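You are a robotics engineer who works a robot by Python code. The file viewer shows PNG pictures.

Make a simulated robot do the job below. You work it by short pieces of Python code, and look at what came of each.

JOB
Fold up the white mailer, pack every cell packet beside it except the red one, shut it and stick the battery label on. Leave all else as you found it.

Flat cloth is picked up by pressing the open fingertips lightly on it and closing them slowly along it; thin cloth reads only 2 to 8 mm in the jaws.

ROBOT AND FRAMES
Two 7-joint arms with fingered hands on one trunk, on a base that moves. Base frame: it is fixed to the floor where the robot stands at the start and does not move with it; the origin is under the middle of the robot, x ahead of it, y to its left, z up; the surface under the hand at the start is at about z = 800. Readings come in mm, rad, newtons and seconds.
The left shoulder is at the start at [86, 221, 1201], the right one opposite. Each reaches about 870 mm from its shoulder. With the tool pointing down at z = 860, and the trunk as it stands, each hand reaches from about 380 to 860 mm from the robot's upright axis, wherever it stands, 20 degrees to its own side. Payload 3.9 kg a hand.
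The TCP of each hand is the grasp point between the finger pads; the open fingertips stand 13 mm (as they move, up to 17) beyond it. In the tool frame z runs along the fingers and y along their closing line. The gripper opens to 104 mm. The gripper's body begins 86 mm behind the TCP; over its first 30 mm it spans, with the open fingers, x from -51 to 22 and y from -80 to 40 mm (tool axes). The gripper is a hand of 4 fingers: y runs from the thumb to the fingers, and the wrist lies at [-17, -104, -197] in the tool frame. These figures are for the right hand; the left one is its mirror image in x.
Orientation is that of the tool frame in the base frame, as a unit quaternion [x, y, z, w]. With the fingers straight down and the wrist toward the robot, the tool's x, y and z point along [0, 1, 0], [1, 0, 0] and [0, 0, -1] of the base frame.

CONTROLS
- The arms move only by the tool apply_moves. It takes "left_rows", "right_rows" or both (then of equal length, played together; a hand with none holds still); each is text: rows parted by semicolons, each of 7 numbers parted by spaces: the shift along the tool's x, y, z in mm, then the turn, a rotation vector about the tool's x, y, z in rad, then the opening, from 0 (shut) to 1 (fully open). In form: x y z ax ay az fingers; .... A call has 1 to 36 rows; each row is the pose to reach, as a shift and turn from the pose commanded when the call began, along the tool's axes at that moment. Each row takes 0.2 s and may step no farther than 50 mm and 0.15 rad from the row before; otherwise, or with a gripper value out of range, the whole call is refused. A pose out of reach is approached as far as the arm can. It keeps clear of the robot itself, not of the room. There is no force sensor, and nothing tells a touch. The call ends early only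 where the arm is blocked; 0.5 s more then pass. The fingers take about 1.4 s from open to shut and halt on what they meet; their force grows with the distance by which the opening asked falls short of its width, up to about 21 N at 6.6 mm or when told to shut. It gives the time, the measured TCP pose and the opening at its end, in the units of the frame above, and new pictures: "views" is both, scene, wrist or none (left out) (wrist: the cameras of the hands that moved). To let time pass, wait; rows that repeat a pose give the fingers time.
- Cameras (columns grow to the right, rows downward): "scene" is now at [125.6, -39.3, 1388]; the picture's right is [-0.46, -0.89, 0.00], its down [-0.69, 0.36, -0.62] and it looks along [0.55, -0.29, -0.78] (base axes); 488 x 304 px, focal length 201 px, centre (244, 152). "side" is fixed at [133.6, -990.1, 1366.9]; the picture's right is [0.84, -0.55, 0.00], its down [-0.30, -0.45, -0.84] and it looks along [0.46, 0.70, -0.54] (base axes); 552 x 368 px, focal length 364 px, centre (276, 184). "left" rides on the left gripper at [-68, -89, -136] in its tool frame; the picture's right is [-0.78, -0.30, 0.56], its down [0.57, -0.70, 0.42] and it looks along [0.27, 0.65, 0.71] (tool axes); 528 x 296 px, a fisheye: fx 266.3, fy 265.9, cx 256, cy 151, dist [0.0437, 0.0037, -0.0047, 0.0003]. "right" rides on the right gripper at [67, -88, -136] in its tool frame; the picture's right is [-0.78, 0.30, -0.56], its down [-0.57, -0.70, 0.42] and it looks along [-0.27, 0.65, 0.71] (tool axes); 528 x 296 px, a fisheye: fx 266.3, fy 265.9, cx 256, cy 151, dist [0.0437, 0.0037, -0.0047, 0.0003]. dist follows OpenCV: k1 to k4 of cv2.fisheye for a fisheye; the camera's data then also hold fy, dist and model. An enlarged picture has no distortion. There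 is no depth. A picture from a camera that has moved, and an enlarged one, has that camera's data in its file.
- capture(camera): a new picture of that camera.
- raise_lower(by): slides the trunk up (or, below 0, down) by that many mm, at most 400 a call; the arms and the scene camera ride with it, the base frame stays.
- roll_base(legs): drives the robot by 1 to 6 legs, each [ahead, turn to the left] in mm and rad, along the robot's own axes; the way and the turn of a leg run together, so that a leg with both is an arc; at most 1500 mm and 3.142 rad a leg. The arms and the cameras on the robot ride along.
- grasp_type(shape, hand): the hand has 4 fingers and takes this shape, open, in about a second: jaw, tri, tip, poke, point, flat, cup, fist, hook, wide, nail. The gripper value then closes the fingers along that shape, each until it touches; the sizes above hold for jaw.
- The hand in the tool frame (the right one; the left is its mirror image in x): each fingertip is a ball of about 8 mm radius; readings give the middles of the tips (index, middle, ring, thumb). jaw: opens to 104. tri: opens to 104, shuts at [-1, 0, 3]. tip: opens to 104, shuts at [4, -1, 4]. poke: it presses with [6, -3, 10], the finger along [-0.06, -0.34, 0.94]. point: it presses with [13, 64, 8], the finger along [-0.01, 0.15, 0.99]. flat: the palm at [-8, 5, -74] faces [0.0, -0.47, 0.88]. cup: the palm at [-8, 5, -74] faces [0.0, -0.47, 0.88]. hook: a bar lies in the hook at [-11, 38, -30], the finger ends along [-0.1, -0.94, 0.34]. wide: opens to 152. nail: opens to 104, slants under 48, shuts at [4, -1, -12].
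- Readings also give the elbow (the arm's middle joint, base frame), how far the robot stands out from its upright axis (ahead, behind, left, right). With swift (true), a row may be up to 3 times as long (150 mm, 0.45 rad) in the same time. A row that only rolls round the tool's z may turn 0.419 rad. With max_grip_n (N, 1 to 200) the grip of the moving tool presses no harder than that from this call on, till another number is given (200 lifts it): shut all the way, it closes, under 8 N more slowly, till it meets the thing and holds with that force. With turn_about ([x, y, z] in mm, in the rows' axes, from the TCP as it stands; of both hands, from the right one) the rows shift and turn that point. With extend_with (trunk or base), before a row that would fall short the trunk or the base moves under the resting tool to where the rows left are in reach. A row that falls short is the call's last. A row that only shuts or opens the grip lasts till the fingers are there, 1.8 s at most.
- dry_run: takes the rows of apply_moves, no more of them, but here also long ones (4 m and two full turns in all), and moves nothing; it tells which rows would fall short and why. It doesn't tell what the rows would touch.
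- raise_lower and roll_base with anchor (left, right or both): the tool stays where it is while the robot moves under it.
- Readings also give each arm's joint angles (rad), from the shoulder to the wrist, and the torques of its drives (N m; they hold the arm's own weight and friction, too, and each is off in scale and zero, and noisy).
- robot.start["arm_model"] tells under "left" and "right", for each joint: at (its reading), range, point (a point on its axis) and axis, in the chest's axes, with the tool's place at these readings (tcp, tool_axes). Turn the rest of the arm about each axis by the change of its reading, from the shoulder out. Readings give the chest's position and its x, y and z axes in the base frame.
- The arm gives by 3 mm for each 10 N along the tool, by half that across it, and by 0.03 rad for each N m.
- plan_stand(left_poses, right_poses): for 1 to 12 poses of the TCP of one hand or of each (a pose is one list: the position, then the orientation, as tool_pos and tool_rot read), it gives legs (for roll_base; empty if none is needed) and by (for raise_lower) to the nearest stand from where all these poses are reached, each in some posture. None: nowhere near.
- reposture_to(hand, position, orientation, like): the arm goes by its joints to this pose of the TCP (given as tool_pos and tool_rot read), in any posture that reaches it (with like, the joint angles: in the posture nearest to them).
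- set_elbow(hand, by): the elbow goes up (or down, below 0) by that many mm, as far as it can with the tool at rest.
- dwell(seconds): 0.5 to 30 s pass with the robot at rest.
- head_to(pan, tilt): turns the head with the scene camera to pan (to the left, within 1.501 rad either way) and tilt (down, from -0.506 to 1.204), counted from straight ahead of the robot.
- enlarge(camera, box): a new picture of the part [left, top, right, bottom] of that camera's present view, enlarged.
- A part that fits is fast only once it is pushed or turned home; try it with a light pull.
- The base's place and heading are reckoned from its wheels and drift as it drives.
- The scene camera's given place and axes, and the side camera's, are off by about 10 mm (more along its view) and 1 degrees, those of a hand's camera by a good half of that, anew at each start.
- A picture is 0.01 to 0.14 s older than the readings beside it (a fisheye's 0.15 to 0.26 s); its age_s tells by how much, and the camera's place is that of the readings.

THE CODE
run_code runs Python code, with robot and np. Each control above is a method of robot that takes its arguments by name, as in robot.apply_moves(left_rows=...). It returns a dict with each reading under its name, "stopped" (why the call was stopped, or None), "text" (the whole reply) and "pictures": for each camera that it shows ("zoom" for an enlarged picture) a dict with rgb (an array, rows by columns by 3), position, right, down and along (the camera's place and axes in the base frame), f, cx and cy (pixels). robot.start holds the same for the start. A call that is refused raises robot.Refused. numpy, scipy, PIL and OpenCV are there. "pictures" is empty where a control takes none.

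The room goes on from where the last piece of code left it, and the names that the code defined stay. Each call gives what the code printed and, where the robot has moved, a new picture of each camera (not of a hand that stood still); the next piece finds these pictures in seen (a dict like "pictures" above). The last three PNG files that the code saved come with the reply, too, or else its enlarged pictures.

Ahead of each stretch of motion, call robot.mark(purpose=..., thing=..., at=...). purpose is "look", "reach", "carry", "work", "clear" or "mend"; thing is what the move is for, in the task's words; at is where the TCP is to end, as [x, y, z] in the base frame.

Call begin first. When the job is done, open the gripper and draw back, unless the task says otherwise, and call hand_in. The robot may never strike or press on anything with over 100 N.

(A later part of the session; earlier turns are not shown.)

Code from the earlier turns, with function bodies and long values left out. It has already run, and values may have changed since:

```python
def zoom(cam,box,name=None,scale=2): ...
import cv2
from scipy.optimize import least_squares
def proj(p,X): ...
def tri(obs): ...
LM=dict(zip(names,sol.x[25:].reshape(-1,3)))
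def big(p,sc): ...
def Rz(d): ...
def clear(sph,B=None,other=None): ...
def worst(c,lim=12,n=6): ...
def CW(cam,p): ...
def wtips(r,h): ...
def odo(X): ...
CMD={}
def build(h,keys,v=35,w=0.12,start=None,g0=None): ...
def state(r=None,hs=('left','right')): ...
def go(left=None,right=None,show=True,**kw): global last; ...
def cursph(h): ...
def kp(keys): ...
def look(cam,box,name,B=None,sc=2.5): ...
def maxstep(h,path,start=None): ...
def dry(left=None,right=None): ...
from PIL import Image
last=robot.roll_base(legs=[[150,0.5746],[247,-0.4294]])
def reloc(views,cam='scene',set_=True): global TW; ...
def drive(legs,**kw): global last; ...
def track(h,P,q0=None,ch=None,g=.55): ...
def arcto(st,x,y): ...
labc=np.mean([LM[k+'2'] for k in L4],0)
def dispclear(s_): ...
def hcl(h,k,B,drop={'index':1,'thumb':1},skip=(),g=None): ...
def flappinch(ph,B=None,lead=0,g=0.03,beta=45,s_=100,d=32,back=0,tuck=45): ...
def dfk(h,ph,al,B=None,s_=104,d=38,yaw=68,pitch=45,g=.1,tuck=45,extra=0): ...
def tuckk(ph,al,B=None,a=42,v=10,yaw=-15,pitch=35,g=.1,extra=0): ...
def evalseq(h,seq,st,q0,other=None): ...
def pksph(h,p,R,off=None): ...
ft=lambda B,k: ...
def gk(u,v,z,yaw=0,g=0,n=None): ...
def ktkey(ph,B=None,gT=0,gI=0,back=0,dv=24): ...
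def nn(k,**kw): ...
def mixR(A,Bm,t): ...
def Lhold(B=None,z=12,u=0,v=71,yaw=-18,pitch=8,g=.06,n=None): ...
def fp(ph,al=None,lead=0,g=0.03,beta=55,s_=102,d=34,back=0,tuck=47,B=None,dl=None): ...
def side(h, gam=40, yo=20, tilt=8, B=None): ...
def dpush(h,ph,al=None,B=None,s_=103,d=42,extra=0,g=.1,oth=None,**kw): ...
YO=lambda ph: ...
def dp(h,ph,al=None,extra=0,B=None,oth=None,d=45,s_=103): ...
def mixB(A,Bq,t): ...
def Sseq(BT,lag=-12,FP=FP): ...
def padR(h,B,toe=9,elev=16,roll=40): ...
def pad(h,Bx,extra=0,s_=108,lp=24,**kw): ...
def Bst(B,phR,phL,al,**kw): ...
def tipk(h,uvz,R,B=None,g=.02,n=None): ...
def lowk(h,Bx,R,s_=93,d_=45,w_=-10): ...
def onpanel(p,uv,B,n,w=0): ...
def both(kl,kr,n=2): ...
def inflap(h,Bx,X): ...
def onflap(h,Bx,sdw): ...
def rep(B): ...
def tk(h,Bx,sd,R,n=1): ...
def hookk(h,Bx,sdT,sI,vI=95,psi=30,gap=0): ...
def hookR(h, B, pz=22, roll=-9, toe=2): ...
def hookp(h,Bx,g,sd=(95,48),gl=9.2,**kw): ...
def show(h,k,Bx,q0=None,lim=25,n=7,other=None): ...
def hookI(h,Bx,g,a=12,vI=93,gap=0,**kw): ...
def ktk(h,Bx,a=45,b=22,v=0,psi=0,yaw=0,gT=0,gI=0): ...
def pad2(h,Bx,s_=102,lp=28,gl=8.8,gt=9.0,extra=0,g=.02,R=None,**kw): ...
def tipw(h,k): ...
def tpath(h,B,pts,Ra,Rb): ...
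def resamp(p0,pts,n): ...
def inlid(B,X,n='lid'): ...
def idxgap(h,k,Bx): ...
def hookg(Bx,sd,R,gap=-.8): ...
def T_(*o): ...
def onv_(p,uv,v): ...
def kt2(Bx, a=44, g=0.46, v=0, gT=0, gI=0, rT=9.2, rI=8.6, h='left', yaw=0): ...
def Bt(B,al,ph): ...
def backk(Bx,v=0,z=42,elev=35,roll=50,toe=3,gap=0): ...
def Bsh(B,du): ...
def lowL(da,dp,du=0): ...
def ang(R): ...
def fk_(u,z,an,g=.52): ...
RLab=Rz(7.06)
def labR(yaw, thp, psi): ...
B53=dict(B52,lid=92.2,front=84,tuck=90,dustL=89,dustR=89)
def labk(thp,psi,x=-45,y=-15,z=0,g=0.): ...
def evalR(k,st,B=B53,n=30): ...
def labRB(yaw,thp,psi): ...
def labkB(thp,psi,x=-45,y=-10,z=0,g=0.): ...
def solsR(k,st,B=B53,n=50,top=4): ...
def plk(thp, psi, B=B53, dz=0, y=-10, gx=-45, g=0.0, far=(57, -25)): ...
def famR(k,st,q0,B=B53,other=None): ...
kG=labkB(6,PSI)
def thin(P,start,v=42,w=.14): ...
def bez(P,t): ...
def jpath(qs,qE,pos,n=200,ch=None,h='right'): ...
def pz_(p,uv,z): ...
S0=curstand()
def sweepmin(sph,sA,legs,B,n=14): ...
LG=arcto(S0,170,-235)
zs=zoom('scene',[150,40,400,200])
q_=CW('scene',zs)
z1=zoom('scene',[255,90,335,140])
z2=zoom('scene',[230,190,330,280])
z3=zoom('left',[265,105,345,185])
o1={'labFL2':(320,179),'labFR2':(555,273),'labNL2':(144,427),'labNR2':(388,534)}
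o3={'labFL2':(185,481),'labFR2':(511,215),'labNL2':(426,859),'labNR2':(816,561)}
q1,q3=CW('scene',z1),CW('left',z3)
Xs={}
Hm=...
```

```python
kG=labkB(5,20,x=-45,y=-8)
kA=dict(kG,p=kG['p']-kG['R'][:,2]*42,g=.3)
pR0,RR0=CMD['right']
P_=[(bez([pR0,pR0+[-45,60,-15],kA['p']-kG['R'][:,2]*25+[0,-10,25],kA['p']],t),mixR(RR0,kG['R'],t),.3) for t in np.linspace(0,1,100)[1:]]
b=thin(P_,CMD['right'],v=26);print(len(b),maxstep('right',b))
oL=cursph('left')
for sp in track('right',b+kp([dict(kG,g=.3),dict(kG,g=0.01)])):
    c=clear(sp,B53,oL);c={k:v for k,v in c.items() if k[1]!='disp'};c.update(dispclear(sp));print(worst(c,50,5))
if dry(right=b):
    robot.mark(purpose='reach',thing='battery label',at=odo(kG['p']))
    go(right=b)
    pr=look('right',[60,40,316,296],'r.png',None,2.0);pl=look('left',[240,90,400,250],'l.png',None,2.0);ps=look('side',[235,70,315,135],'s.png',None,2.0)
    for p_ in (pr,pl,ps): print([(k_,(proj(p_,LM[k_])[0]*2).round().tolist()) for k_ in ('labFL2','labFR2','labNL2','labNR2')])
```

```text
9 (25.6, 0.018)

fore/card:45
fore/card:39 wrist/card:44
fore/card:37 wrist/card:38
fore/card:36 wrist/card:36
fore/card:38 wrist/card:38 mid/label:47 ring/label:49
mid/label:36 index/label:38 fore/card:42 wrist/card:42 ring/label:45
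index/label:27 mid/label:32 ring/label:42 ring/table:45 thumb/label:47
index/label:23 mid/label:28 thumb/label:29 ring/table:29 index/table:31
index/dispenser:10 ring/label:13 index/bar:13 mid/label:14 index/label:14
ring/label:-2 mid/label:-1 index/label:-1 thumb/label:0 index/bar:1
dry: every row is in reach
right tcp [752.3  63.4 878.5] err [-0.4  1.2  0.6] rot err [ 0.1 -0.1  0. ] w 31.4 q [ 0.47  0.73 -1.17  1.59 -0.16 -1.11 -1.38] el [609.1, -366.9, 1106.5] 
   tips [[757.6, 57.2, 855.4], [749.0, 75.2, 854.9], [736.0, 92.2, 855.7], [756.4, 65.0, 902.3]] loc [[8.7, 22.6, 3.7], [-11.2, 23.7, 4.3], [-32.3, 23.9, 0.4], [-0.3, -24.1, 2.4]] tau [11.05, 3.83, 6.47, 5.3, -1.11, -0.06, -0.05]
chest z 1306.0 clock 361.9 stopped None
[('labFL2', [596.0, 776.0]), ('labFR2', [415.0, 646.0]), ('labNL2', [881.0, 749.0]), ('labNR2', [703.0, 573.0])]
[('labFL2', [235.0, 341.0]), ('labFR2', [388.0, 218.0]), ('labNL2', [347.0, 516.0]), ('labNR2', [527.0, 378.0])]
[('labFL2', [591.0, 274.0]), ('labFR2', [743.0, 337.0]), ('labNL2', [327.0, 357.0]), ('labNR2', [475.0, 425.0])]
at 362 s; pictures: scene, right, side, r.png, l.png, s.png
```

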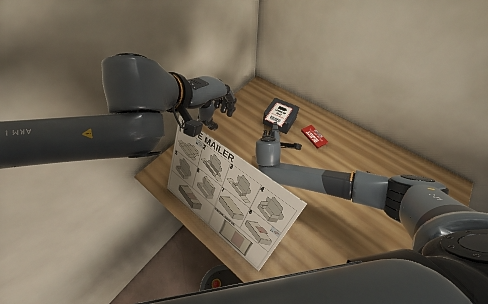

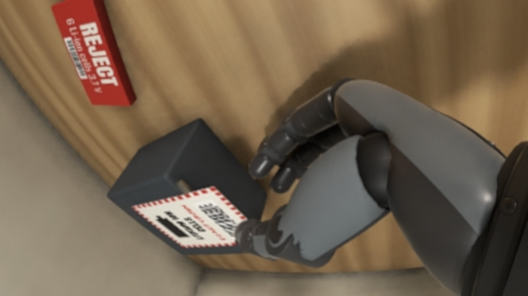

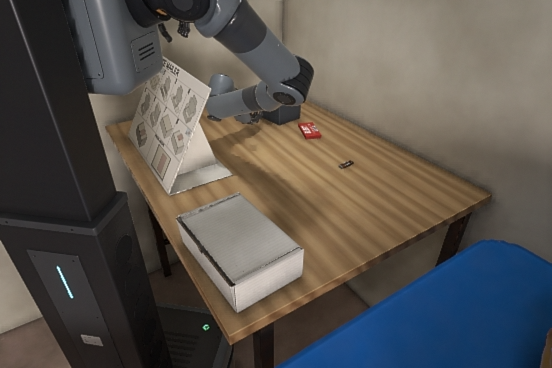

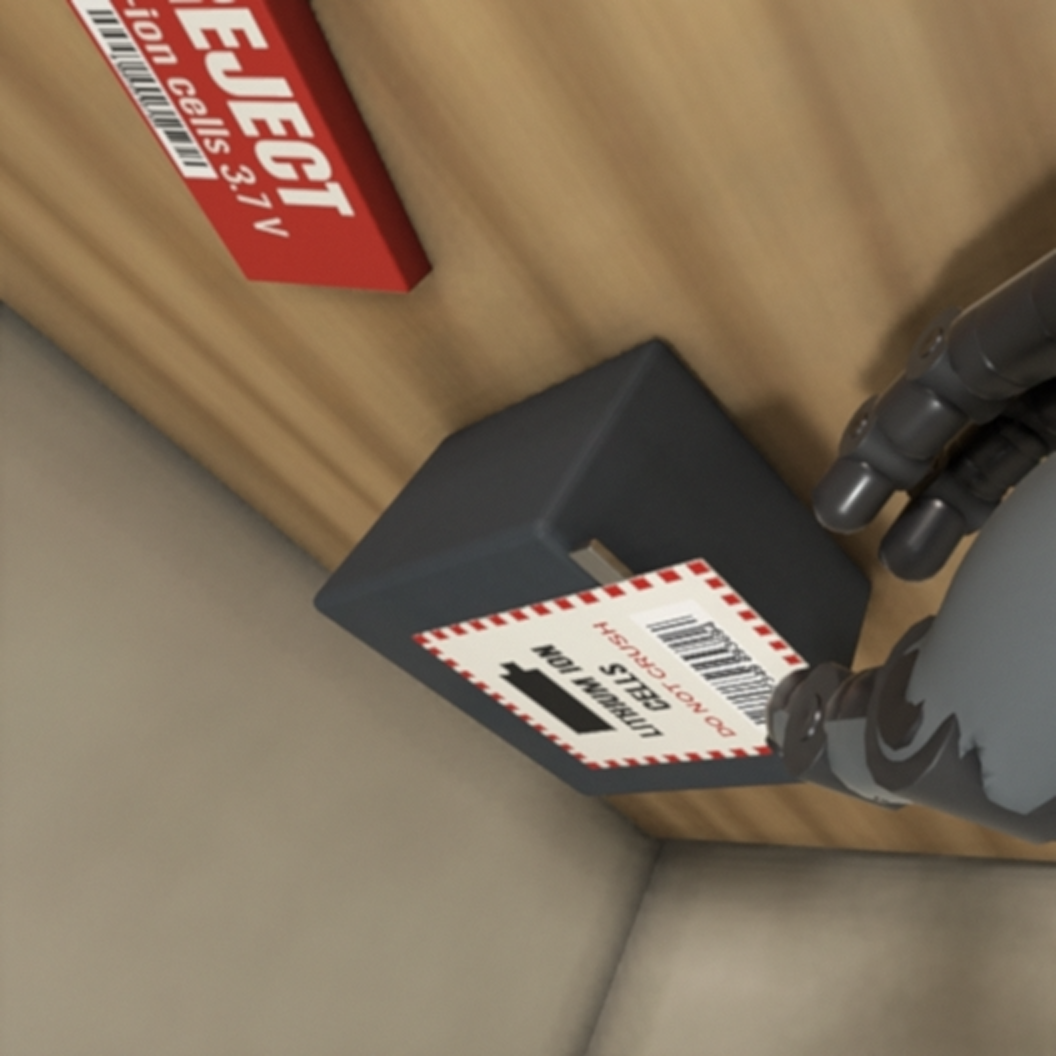

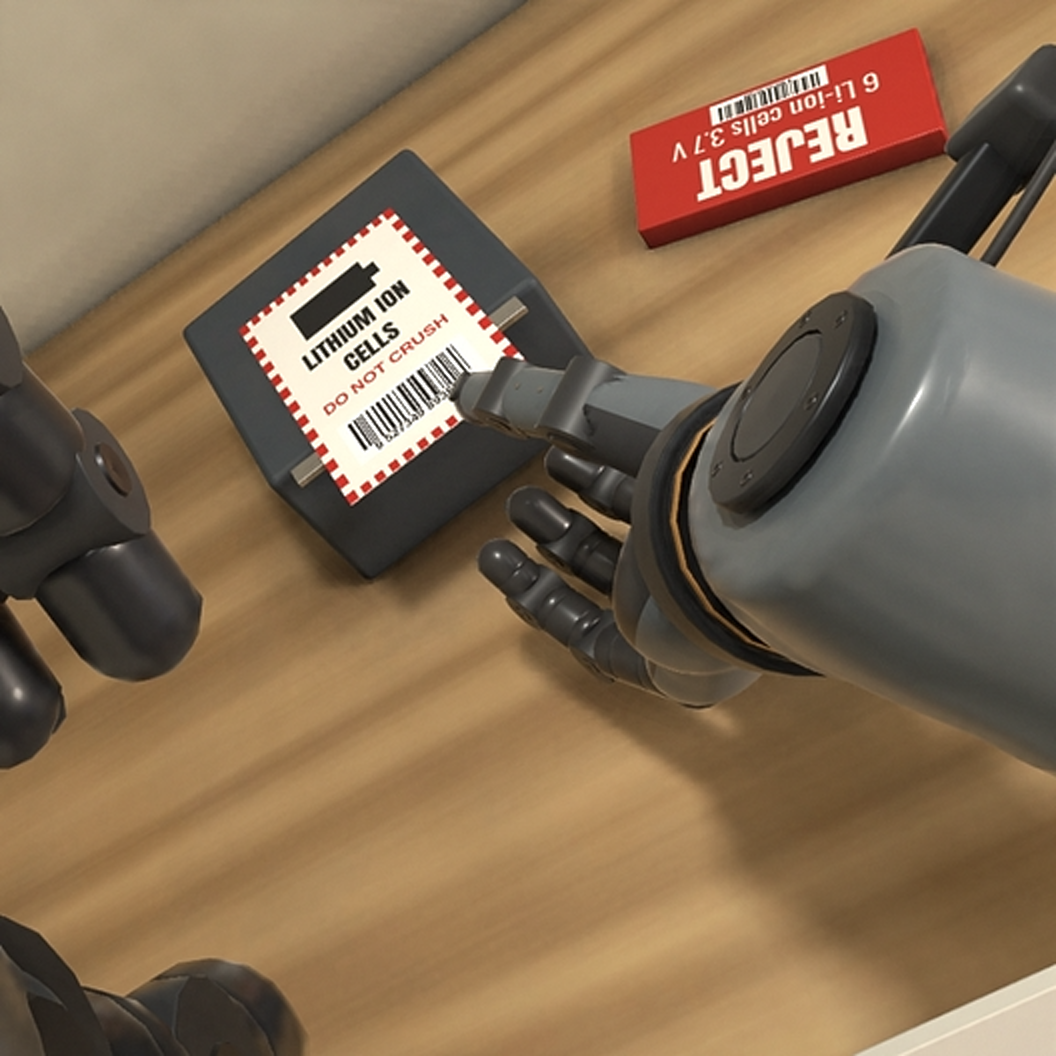

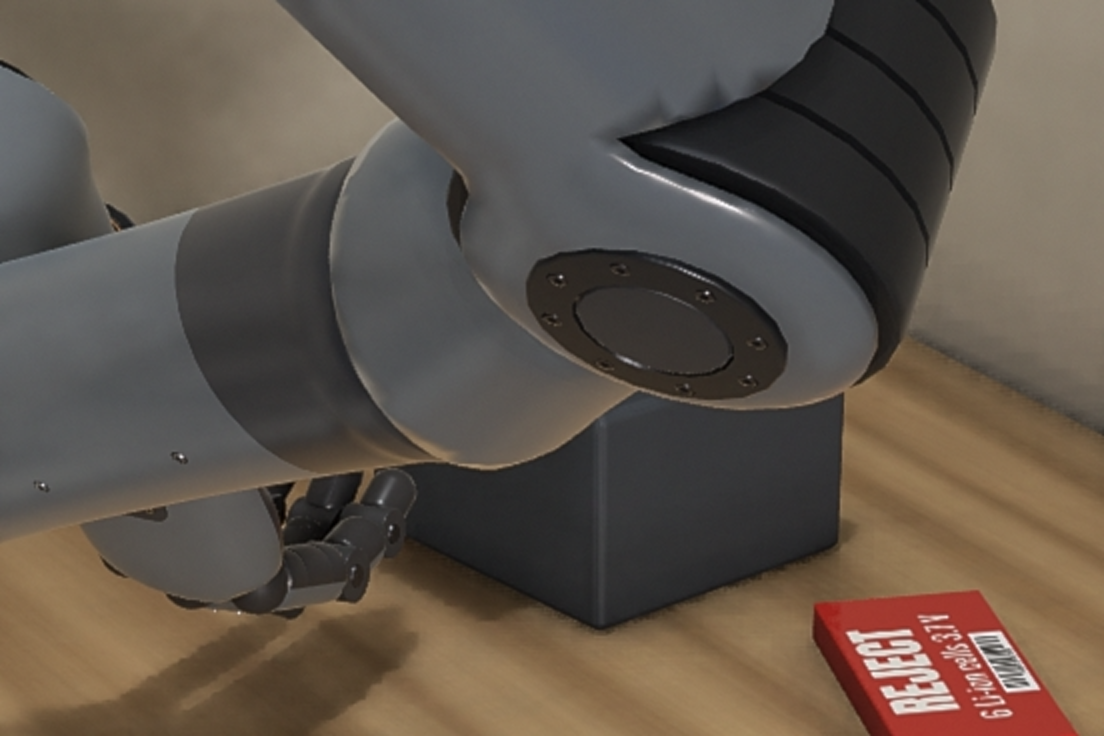

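```python
oR_={'labFL2':(592,769),'labFR2':(413,637),'labNR2':(701,558)};oL_={'labFL2':(238,329),'labFR2':(390,207),'labNL2':(351,504)}
for k_ in oR_:
    for nm,ob_ in (('R+scene',[(q1,o1[k_][0]/2.4,o1[k_][1]/2.4)]),('R+L',[(q3,o3[k_][0]/2,o3[k_][1]/2)])):
        X,e=tri([(pr,oR_[k_][0]/2,oR_[k_][1]/2)]+ob_);print(k_,nm,((X-labc)@RLab).round(1),e)
cor={'labFL2':(57,38.25),'labFR2':(57,-38.25),'labNL2':(-57,38.25),'labNR2':(-57,-38.25)}
def rs(x): return np.concatenate([proj(pr,labc+RLab@x[:3]+Rz(7.06+x[3])@[*cor[k_],0])[0]*2-oR_[k_] for k_ in oR_])
s_=least_squares(rs,np.zeros(4));print(s_.x.round(1),s_.fun.round(1))
for X in wtips(last,'right'): print((proj(pr,X)[0]*2).round(),(proj(pl,X)[0]*2).round())
```

```text
labFL2 R+scene [61.2 38.7 -2.2] [0.1, 0.1]
labFL2 R+L [60.5 39.  -2.6] [0.7, 0.7]
labFR2 R+scene [ 63.9 -37.8  -4.2] [0.1, 0.1]
labFR2 R+L [ 62.7 -38.   -4.1] [0.5, 0.5]
labNR2 R+scene [-52.1 -37.5  -6.3] [0.8, 0.8]
labNR2 R+L [-53.2 -37.7  -5.9] [0.3, 0.3]
[-4.2 -4.7  0.5  0.2] [ 2.6 -1.  -1.8 -1.3 -0.4  1.6]
[840. 513.] [566. 469.]
[907. 558.] [529. 517.]
[985. 600.] [498. 570.]
[808. 722.] [484. 407.]
at 362 s; pictures: none, as the robot has not moved
```

```python
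kG=labkB(4,20,x=-46,y=-8,z=-3,g=.22)
pr0=pr
b=build('right',[dict(kG,n=4)]);go(right=b)
pr=look('right',[120,100,316,296],'r.png',None,2.0);pl=look('left',[265,105,365,205],'l.png',None,2.0)
print(((wtips(last,'right')-labc)@RLab).round(1))
for X in wtips(last,'right'): print((proj(pr,X)[0]*2).round(),(proj(pl,X)[0]*2).round())
```

```text
right tcp [788.   82.  872.3] err [-1.   0.7  0.9] rot err [0.2 0.  0.1] w 24.1 q [ 0.53  0.68 -1.17  1.42 -0.14 -1.02 -1.39] el [611.2, -345.9, 1107.6] 
   tips [[793.8, 77.0, 852.9], [785.3, 93.7, 853.5], [773.3, 109.5, 853.1], [790.2, 83.4, 891.8]] loc [[7.6, 19.0, 4.2], [-11.1, 18.9, 4.2], [-30.7, 20.0, 0.8], [-0.8, -19.6, 1.4]] tau [11.0, 5.0, 6.33, 5.29, -1.18, -0.14, 0.01]
chest z 1306.0 clock 363.2 stopped None
[[-44.5 -13.8 -21.4]
 [-50.9   3.8 -20.8]
 [-60.9  21.  -21.1]
 [-47.3  -7.   17.5]]
[748. 390.] [561. 550.]
[842. 456.] [505. 618.]
[951. 510.] [460. 700.]
[720. 645.] [452. 474.]
at 363 s; pictures: scene, right, side, r.png, l.png
```

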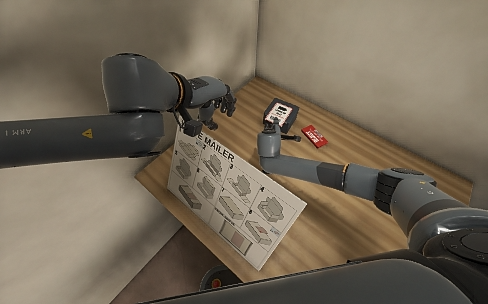

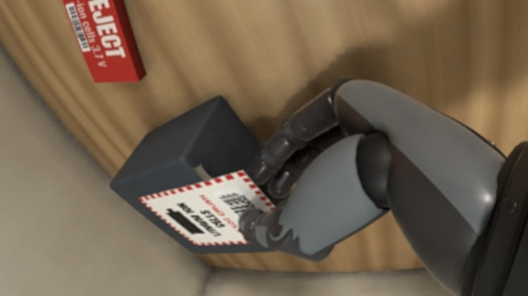

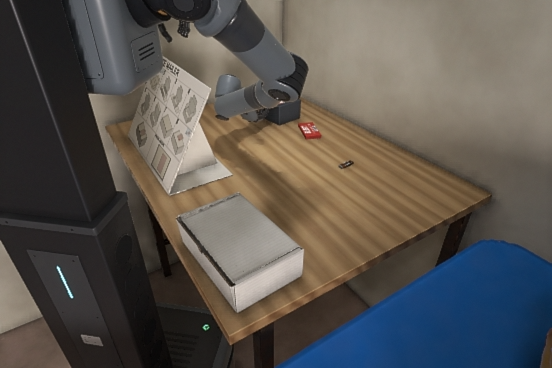

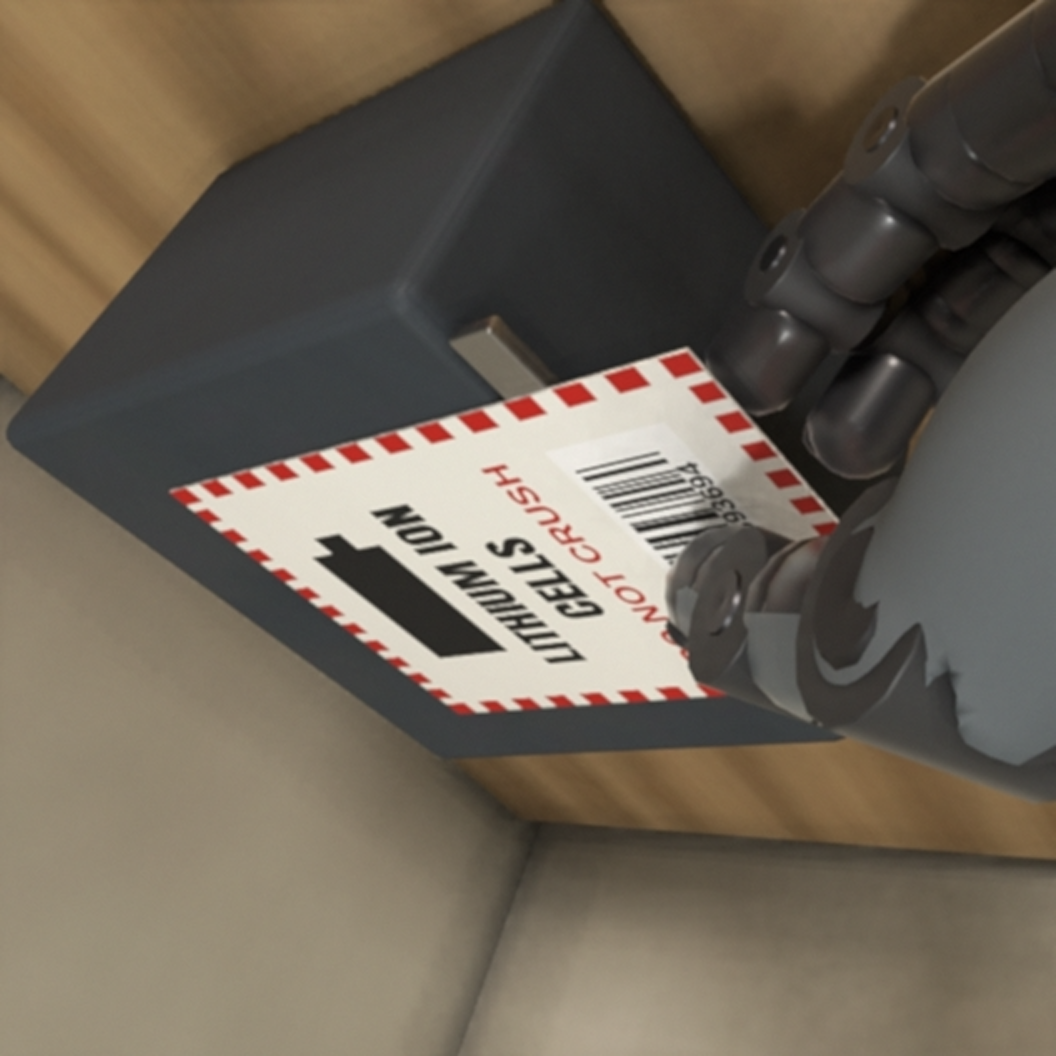

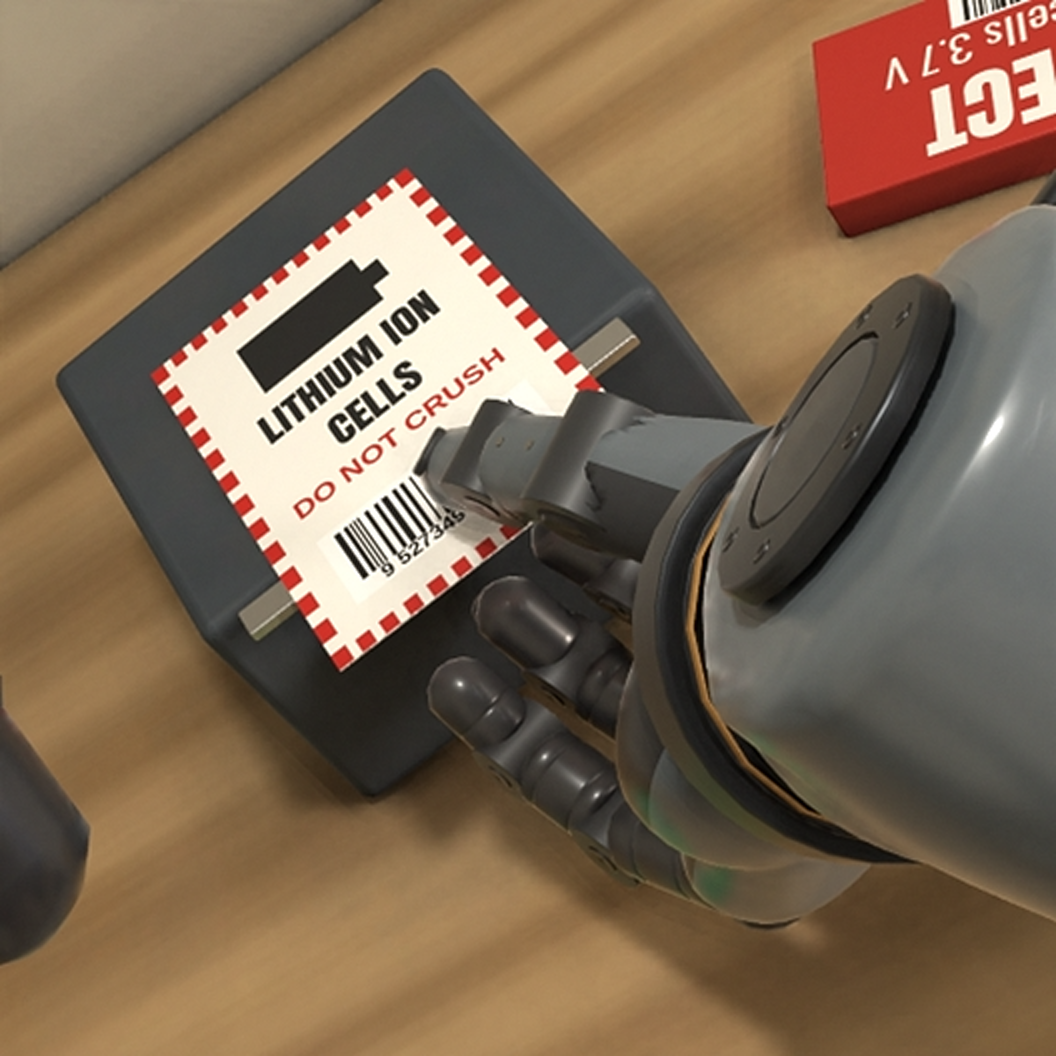

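```python
def TL(*o):
    X,e=tri([(p,uv[0]/2,uv[1]/2) for p,uv in o]);return ((X-labc)@RLab).round(1),e
off=np.array([3,-6])
print('FR',TL((pr,(169,493)),(pl,np.array((407,168))-off)));print('FL',TL((pr,(461,714)),(pl,np.array((150,375))-off)))
print('barR front',TL((pr,(495,317)),(pl,np.array((636,339))-off)))
print('NR two R views',TL((pr,(687,348)),(pr0,(701,558))),'FR',TL((pr,(169,493)),(pr0,(413,637))))
print('NR',TL((pr,(687,348)),(q3,o3['labNR2'])))
for z in (0,-3,-6): print(z,((pz_(pr,(687,348),labc[2]+z)-labc)@RLab).round(1),((pz_(pl,np.array((342,670))-off,labc[2]+z)-labc)@RLab).round(1),((pz_(pr,(495,317),labc[2]+z-.5)-labc)@RLab).round(1))
```

```text
FR (array([ 62.2, -39. ,  -2.7]), [1.1, 1.1])
FL (array([59.8, 37.9, -1.3]), [1.5, 1.5])
barR front (array([-30.2, -51.1,  -5. ]), [2.5, 2.5])
NR two R views (array([-64.6, -45.5,   3.2]), [0.3, 0.3]) FR (array([ 54.6, -41.3,  -0.2]), [0.2, 0.2])
NR (array([-55.2, -37.7,  -5. ]), [1.0, 1.0])
0 [-61.4 -42.5   0. ] [-55.4  36.4   0. ] [-39.5 -55.   -0.5]
-3 [-58.5 -40.   -3. ] [-52.5  36.8  -3. ] [-35.9 -53.   -3.5]
-6 [-55.6 -37.5  -6. ] [-49.5  37.2  -6. ] [-32.3 -50.9  -6.5]
at 363 s; pictures: none, as the robot has not moved
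```

```python
kG=labkB(3,20,x=-44.6,y=-8,z=-4,g=0.)
b=[(kG['p'],kG['R'],.15),(kG['p'],kG['R'],0.)]
go(right=b)
pr=look('right',[120,100,316,296],'r.png',None,2.0);pl=look('left',[265,105,365,205],'l.png',None,2.0)
print(((wtips(last,'right')-labc)@RLab).round(1))
```

```text
right tcp [788.7  81.1 873.8] err [-1.7 -0.3  3.4] rot err [ 0.1 -0.1 -0.1] w 2.2 q [ 0.54  0.68 -1.17  1.41 -0.16 -1.02 -1.39] el [611.5, -344.4, 1109.0] 
   tips [[794.0, 75.4, 870.1], [785.4, 91.6, 869.4], [776.1, 108.4, 871.0], [791.2, 82.5, 881.7]] loc [[7.6, 3.5, 2.3], [-10.8, 4.5, 2.0], [-30.0, 3.3, 1.3], [-0.3, -8.0, 2.5]] tau [9.02, 3.83, 4.42, 4.8, -0.1, 0.24, 0.04]
chest z 1306.1 clock 364.9 stopped None
[[-44.5 -15.5  -4.2]
 [-51.1   1.7  -4.8]
 [-58.2  19.6  -3.3]
 [-46.5  -8.    7.4]]
at 365 s; pictures: scene, right, side, r.png, l.png
```

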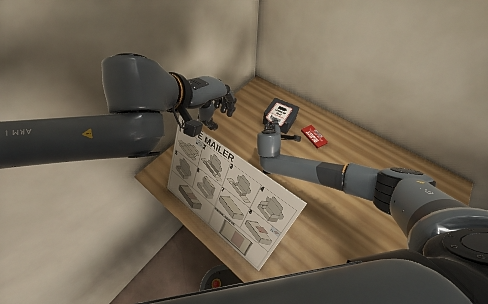

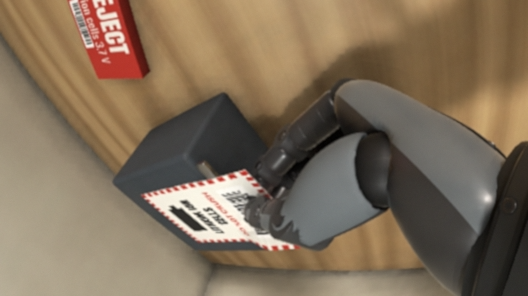

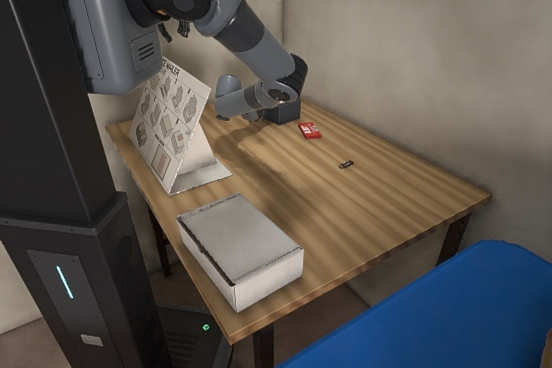

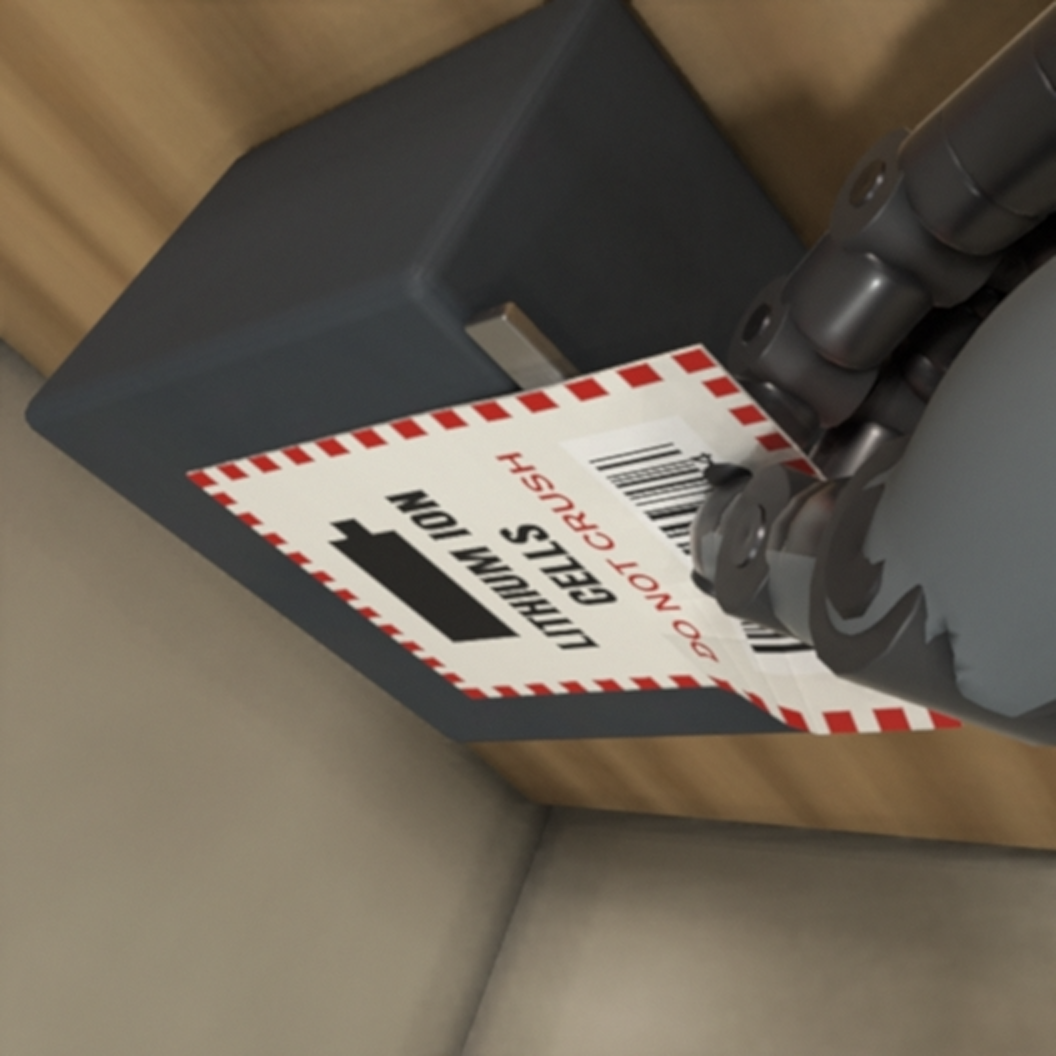

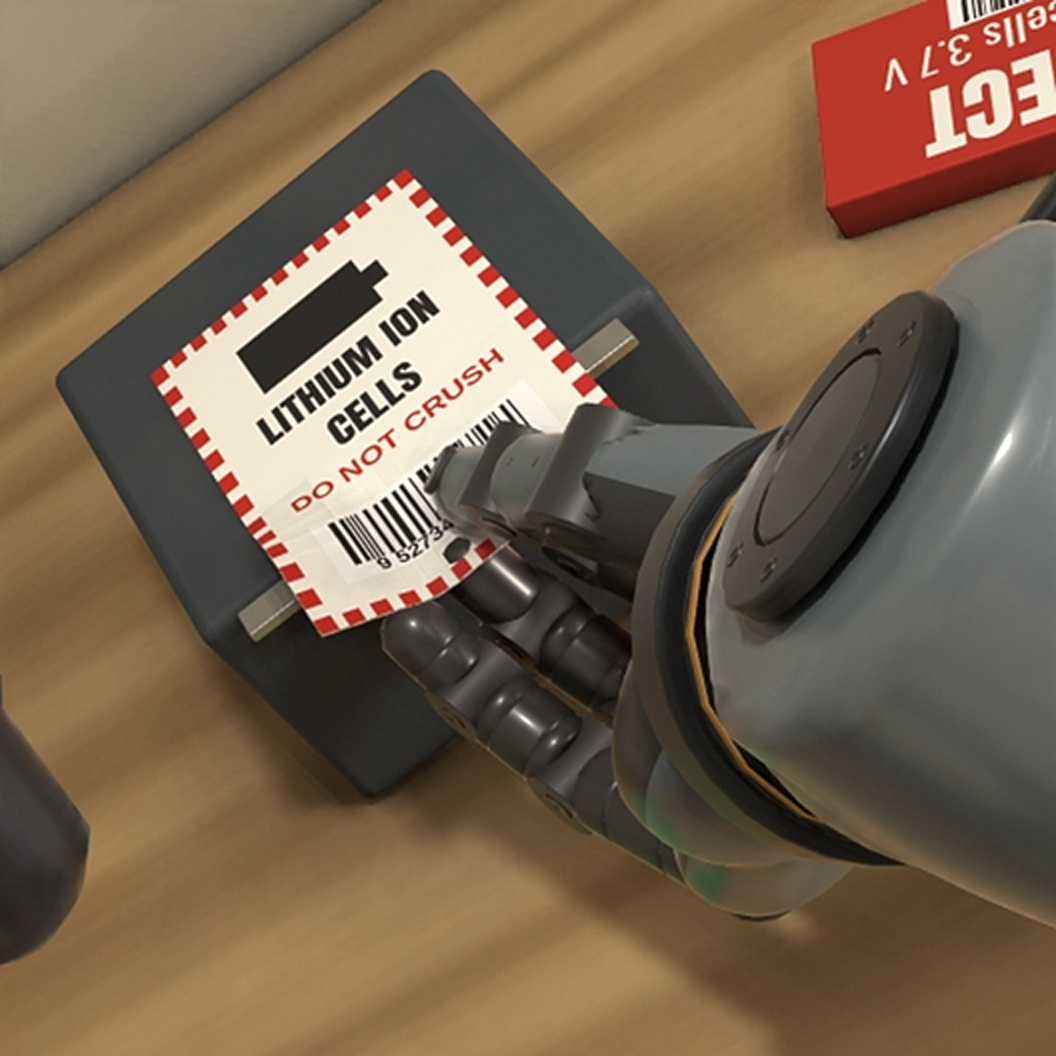

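```python
def peel(dz,dx,th): 
    k=labkB(th,20,x=-44.6+dx,y=-8,z=-4+dz,g=0.);return (k['p'],k['R'],0.)
b=[peel(4,0,4),peel(9,.5,7),peel(15,2,11),peel(22,4,15)]
robot.mark(purpose='work',thing='battery label',at=odo(b[-1][0]))
go(right=b)
pr=look('right',[120,80,336,296],'r.png',None,2.0);pl=look('left',[260,100,365,205],'l.png',None,2.0)
print(((wtips(last,'right')-labc)@RLab).round(1))
```

```text
right tcp [792.8  79.9 892. ] err [-1.7 -2.  -1. ] rot err [0.3 0.1 0.5] w 1.7 q [ 0.57  0.77 -1.09  1.57  0.18 -1.04 -1.56] el [627.5, -357.2, 1128.6] 
   tips [[797.3, 74.7, 886.8], [787.8, 89.9, 886.2], [779.5, 107.1, 891.3], [795.5, 80.5, 898.0]] loc [[7.1, 4.0, 2.7], [-10.6, 6.6, 1.7], [-30.0, 3.3, 1.3], [0.1, -6.5, 1.1]] tau [11.84, 5.08, 7.31, 5.0, -1.23, 0.17, 0.01]
chest z 1306.0 clock 366.0 stopped None
[[-41.4 -16.5  12.6]
 [-49.   -0.2  12. ]
 [-55.   17.8  17.1]
 [-42.5 -10.5  23.8]]
at 366 s; pictures: scene, right, side, r.png, l.png
```

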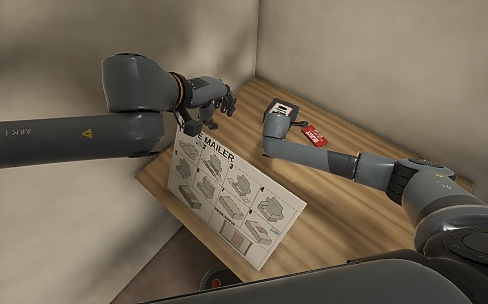

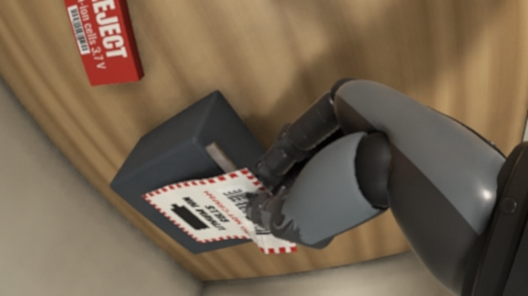

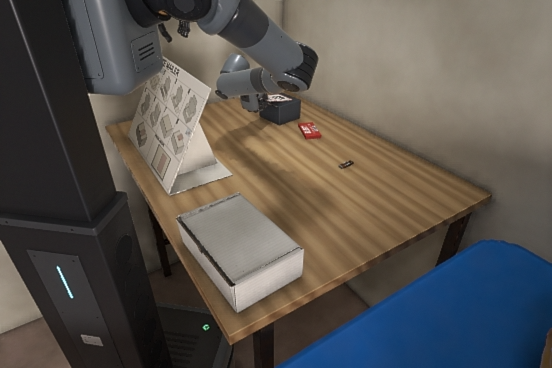

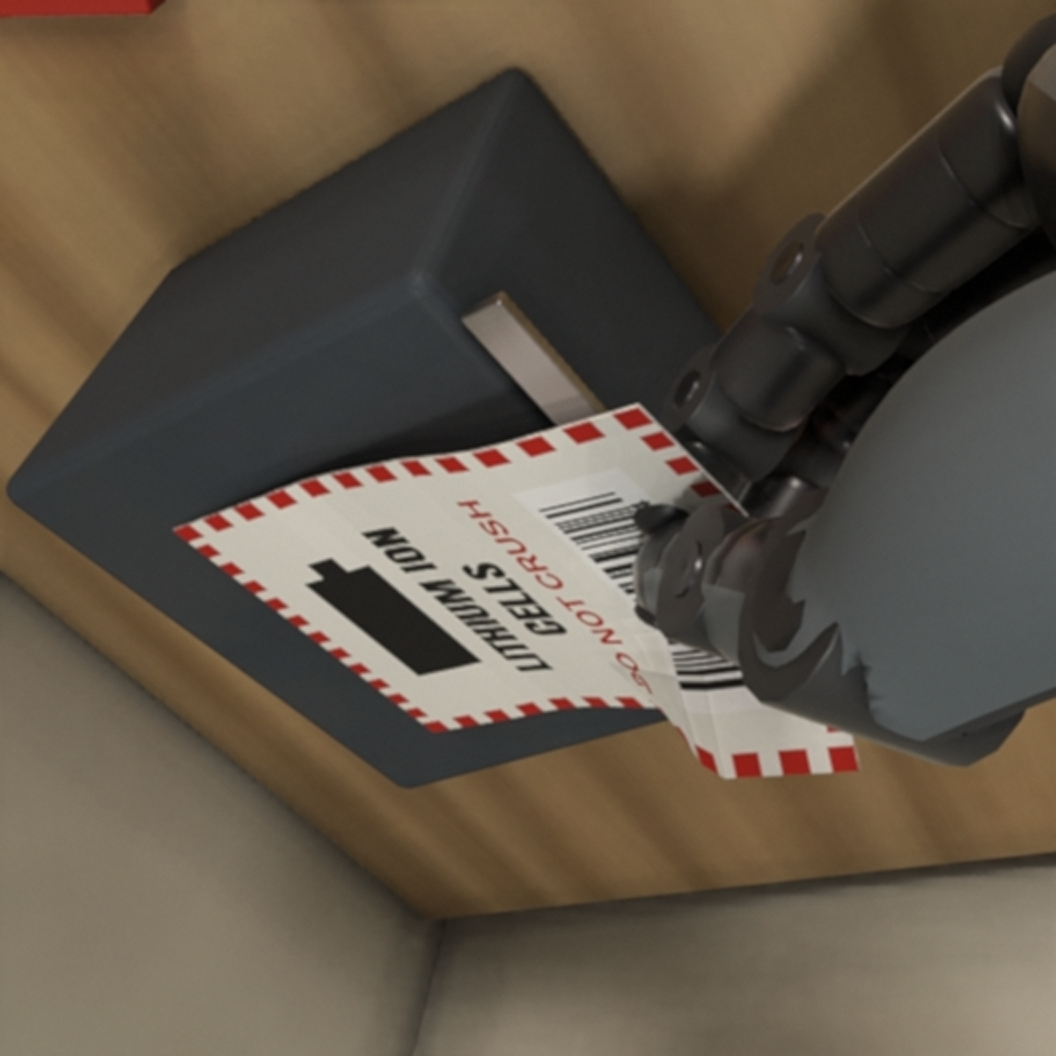

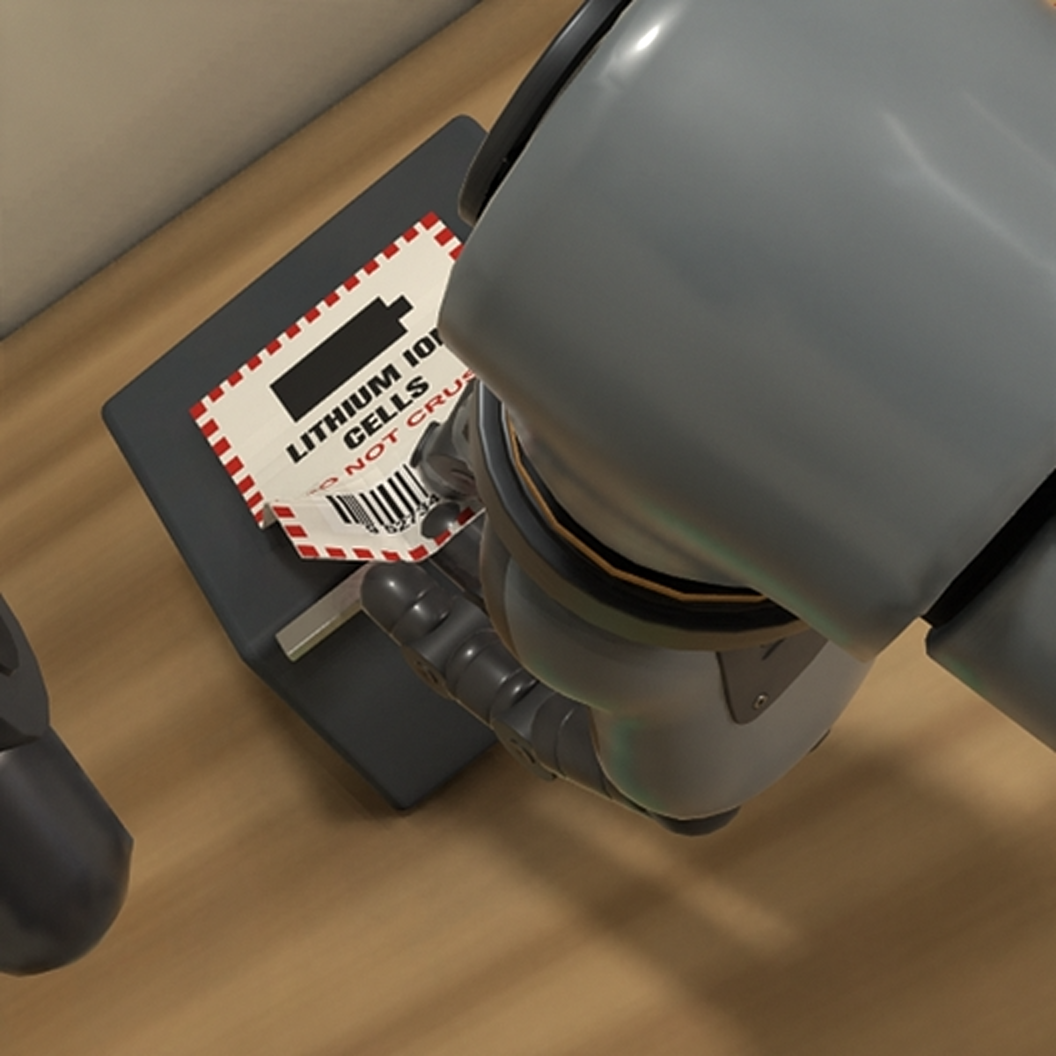

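```python
b=[peel(29,5.5,17),peel(36,7.5,19),peel(43,10,21),peel(50,13,22),peel(57,16.5,22)]
go(right=b)
pr=look('right',[100,60,336,296],'r.png',None,2.0);pl=look('left',[250,90,365,205],'l.png',None,2.0);ps=look('side',[235,70,315,135],'s.png',None,2.0)
print(((wtips(last,'right')-labc)@RLab).round(1))
```

```text
right tcp [805.7  81.5 930. ] err [-1.2 -1.9  1.7] rot err [ 0.2 -0.   0.4] w 1.6 q [ 0.63  0.84 -1.01  1.65  0.45 -1.09 -1.69] el [647.3, -358.5, 1155.1] 
   tips [[808.7, 76.2, 923.0], [800.1, 91.4, 924.7], [792.5, 108.7, 930.4], [809.1, 82.2, 935.6]] loc [[6.9, 5.6, 2.5], [-10.6, 6.6, 1.7], [-30.0, 3.3, 1.3], [0.1, -6.5, 1.1]] tau [13.14, 5.59, 7.75, 4.37, -1.11, 0.12, -0.02]
chest z 1306.0 clock 367.5 stopped None
[[-29.9 -16.4  48.8]
 [-36.6  -0.3  50.4]
 [-42.   17.8  56.2]
 [-28.8 -10.5  61.4]]
at 367 s; pictures: scene, right, side, r.png, l.png, s.png
```

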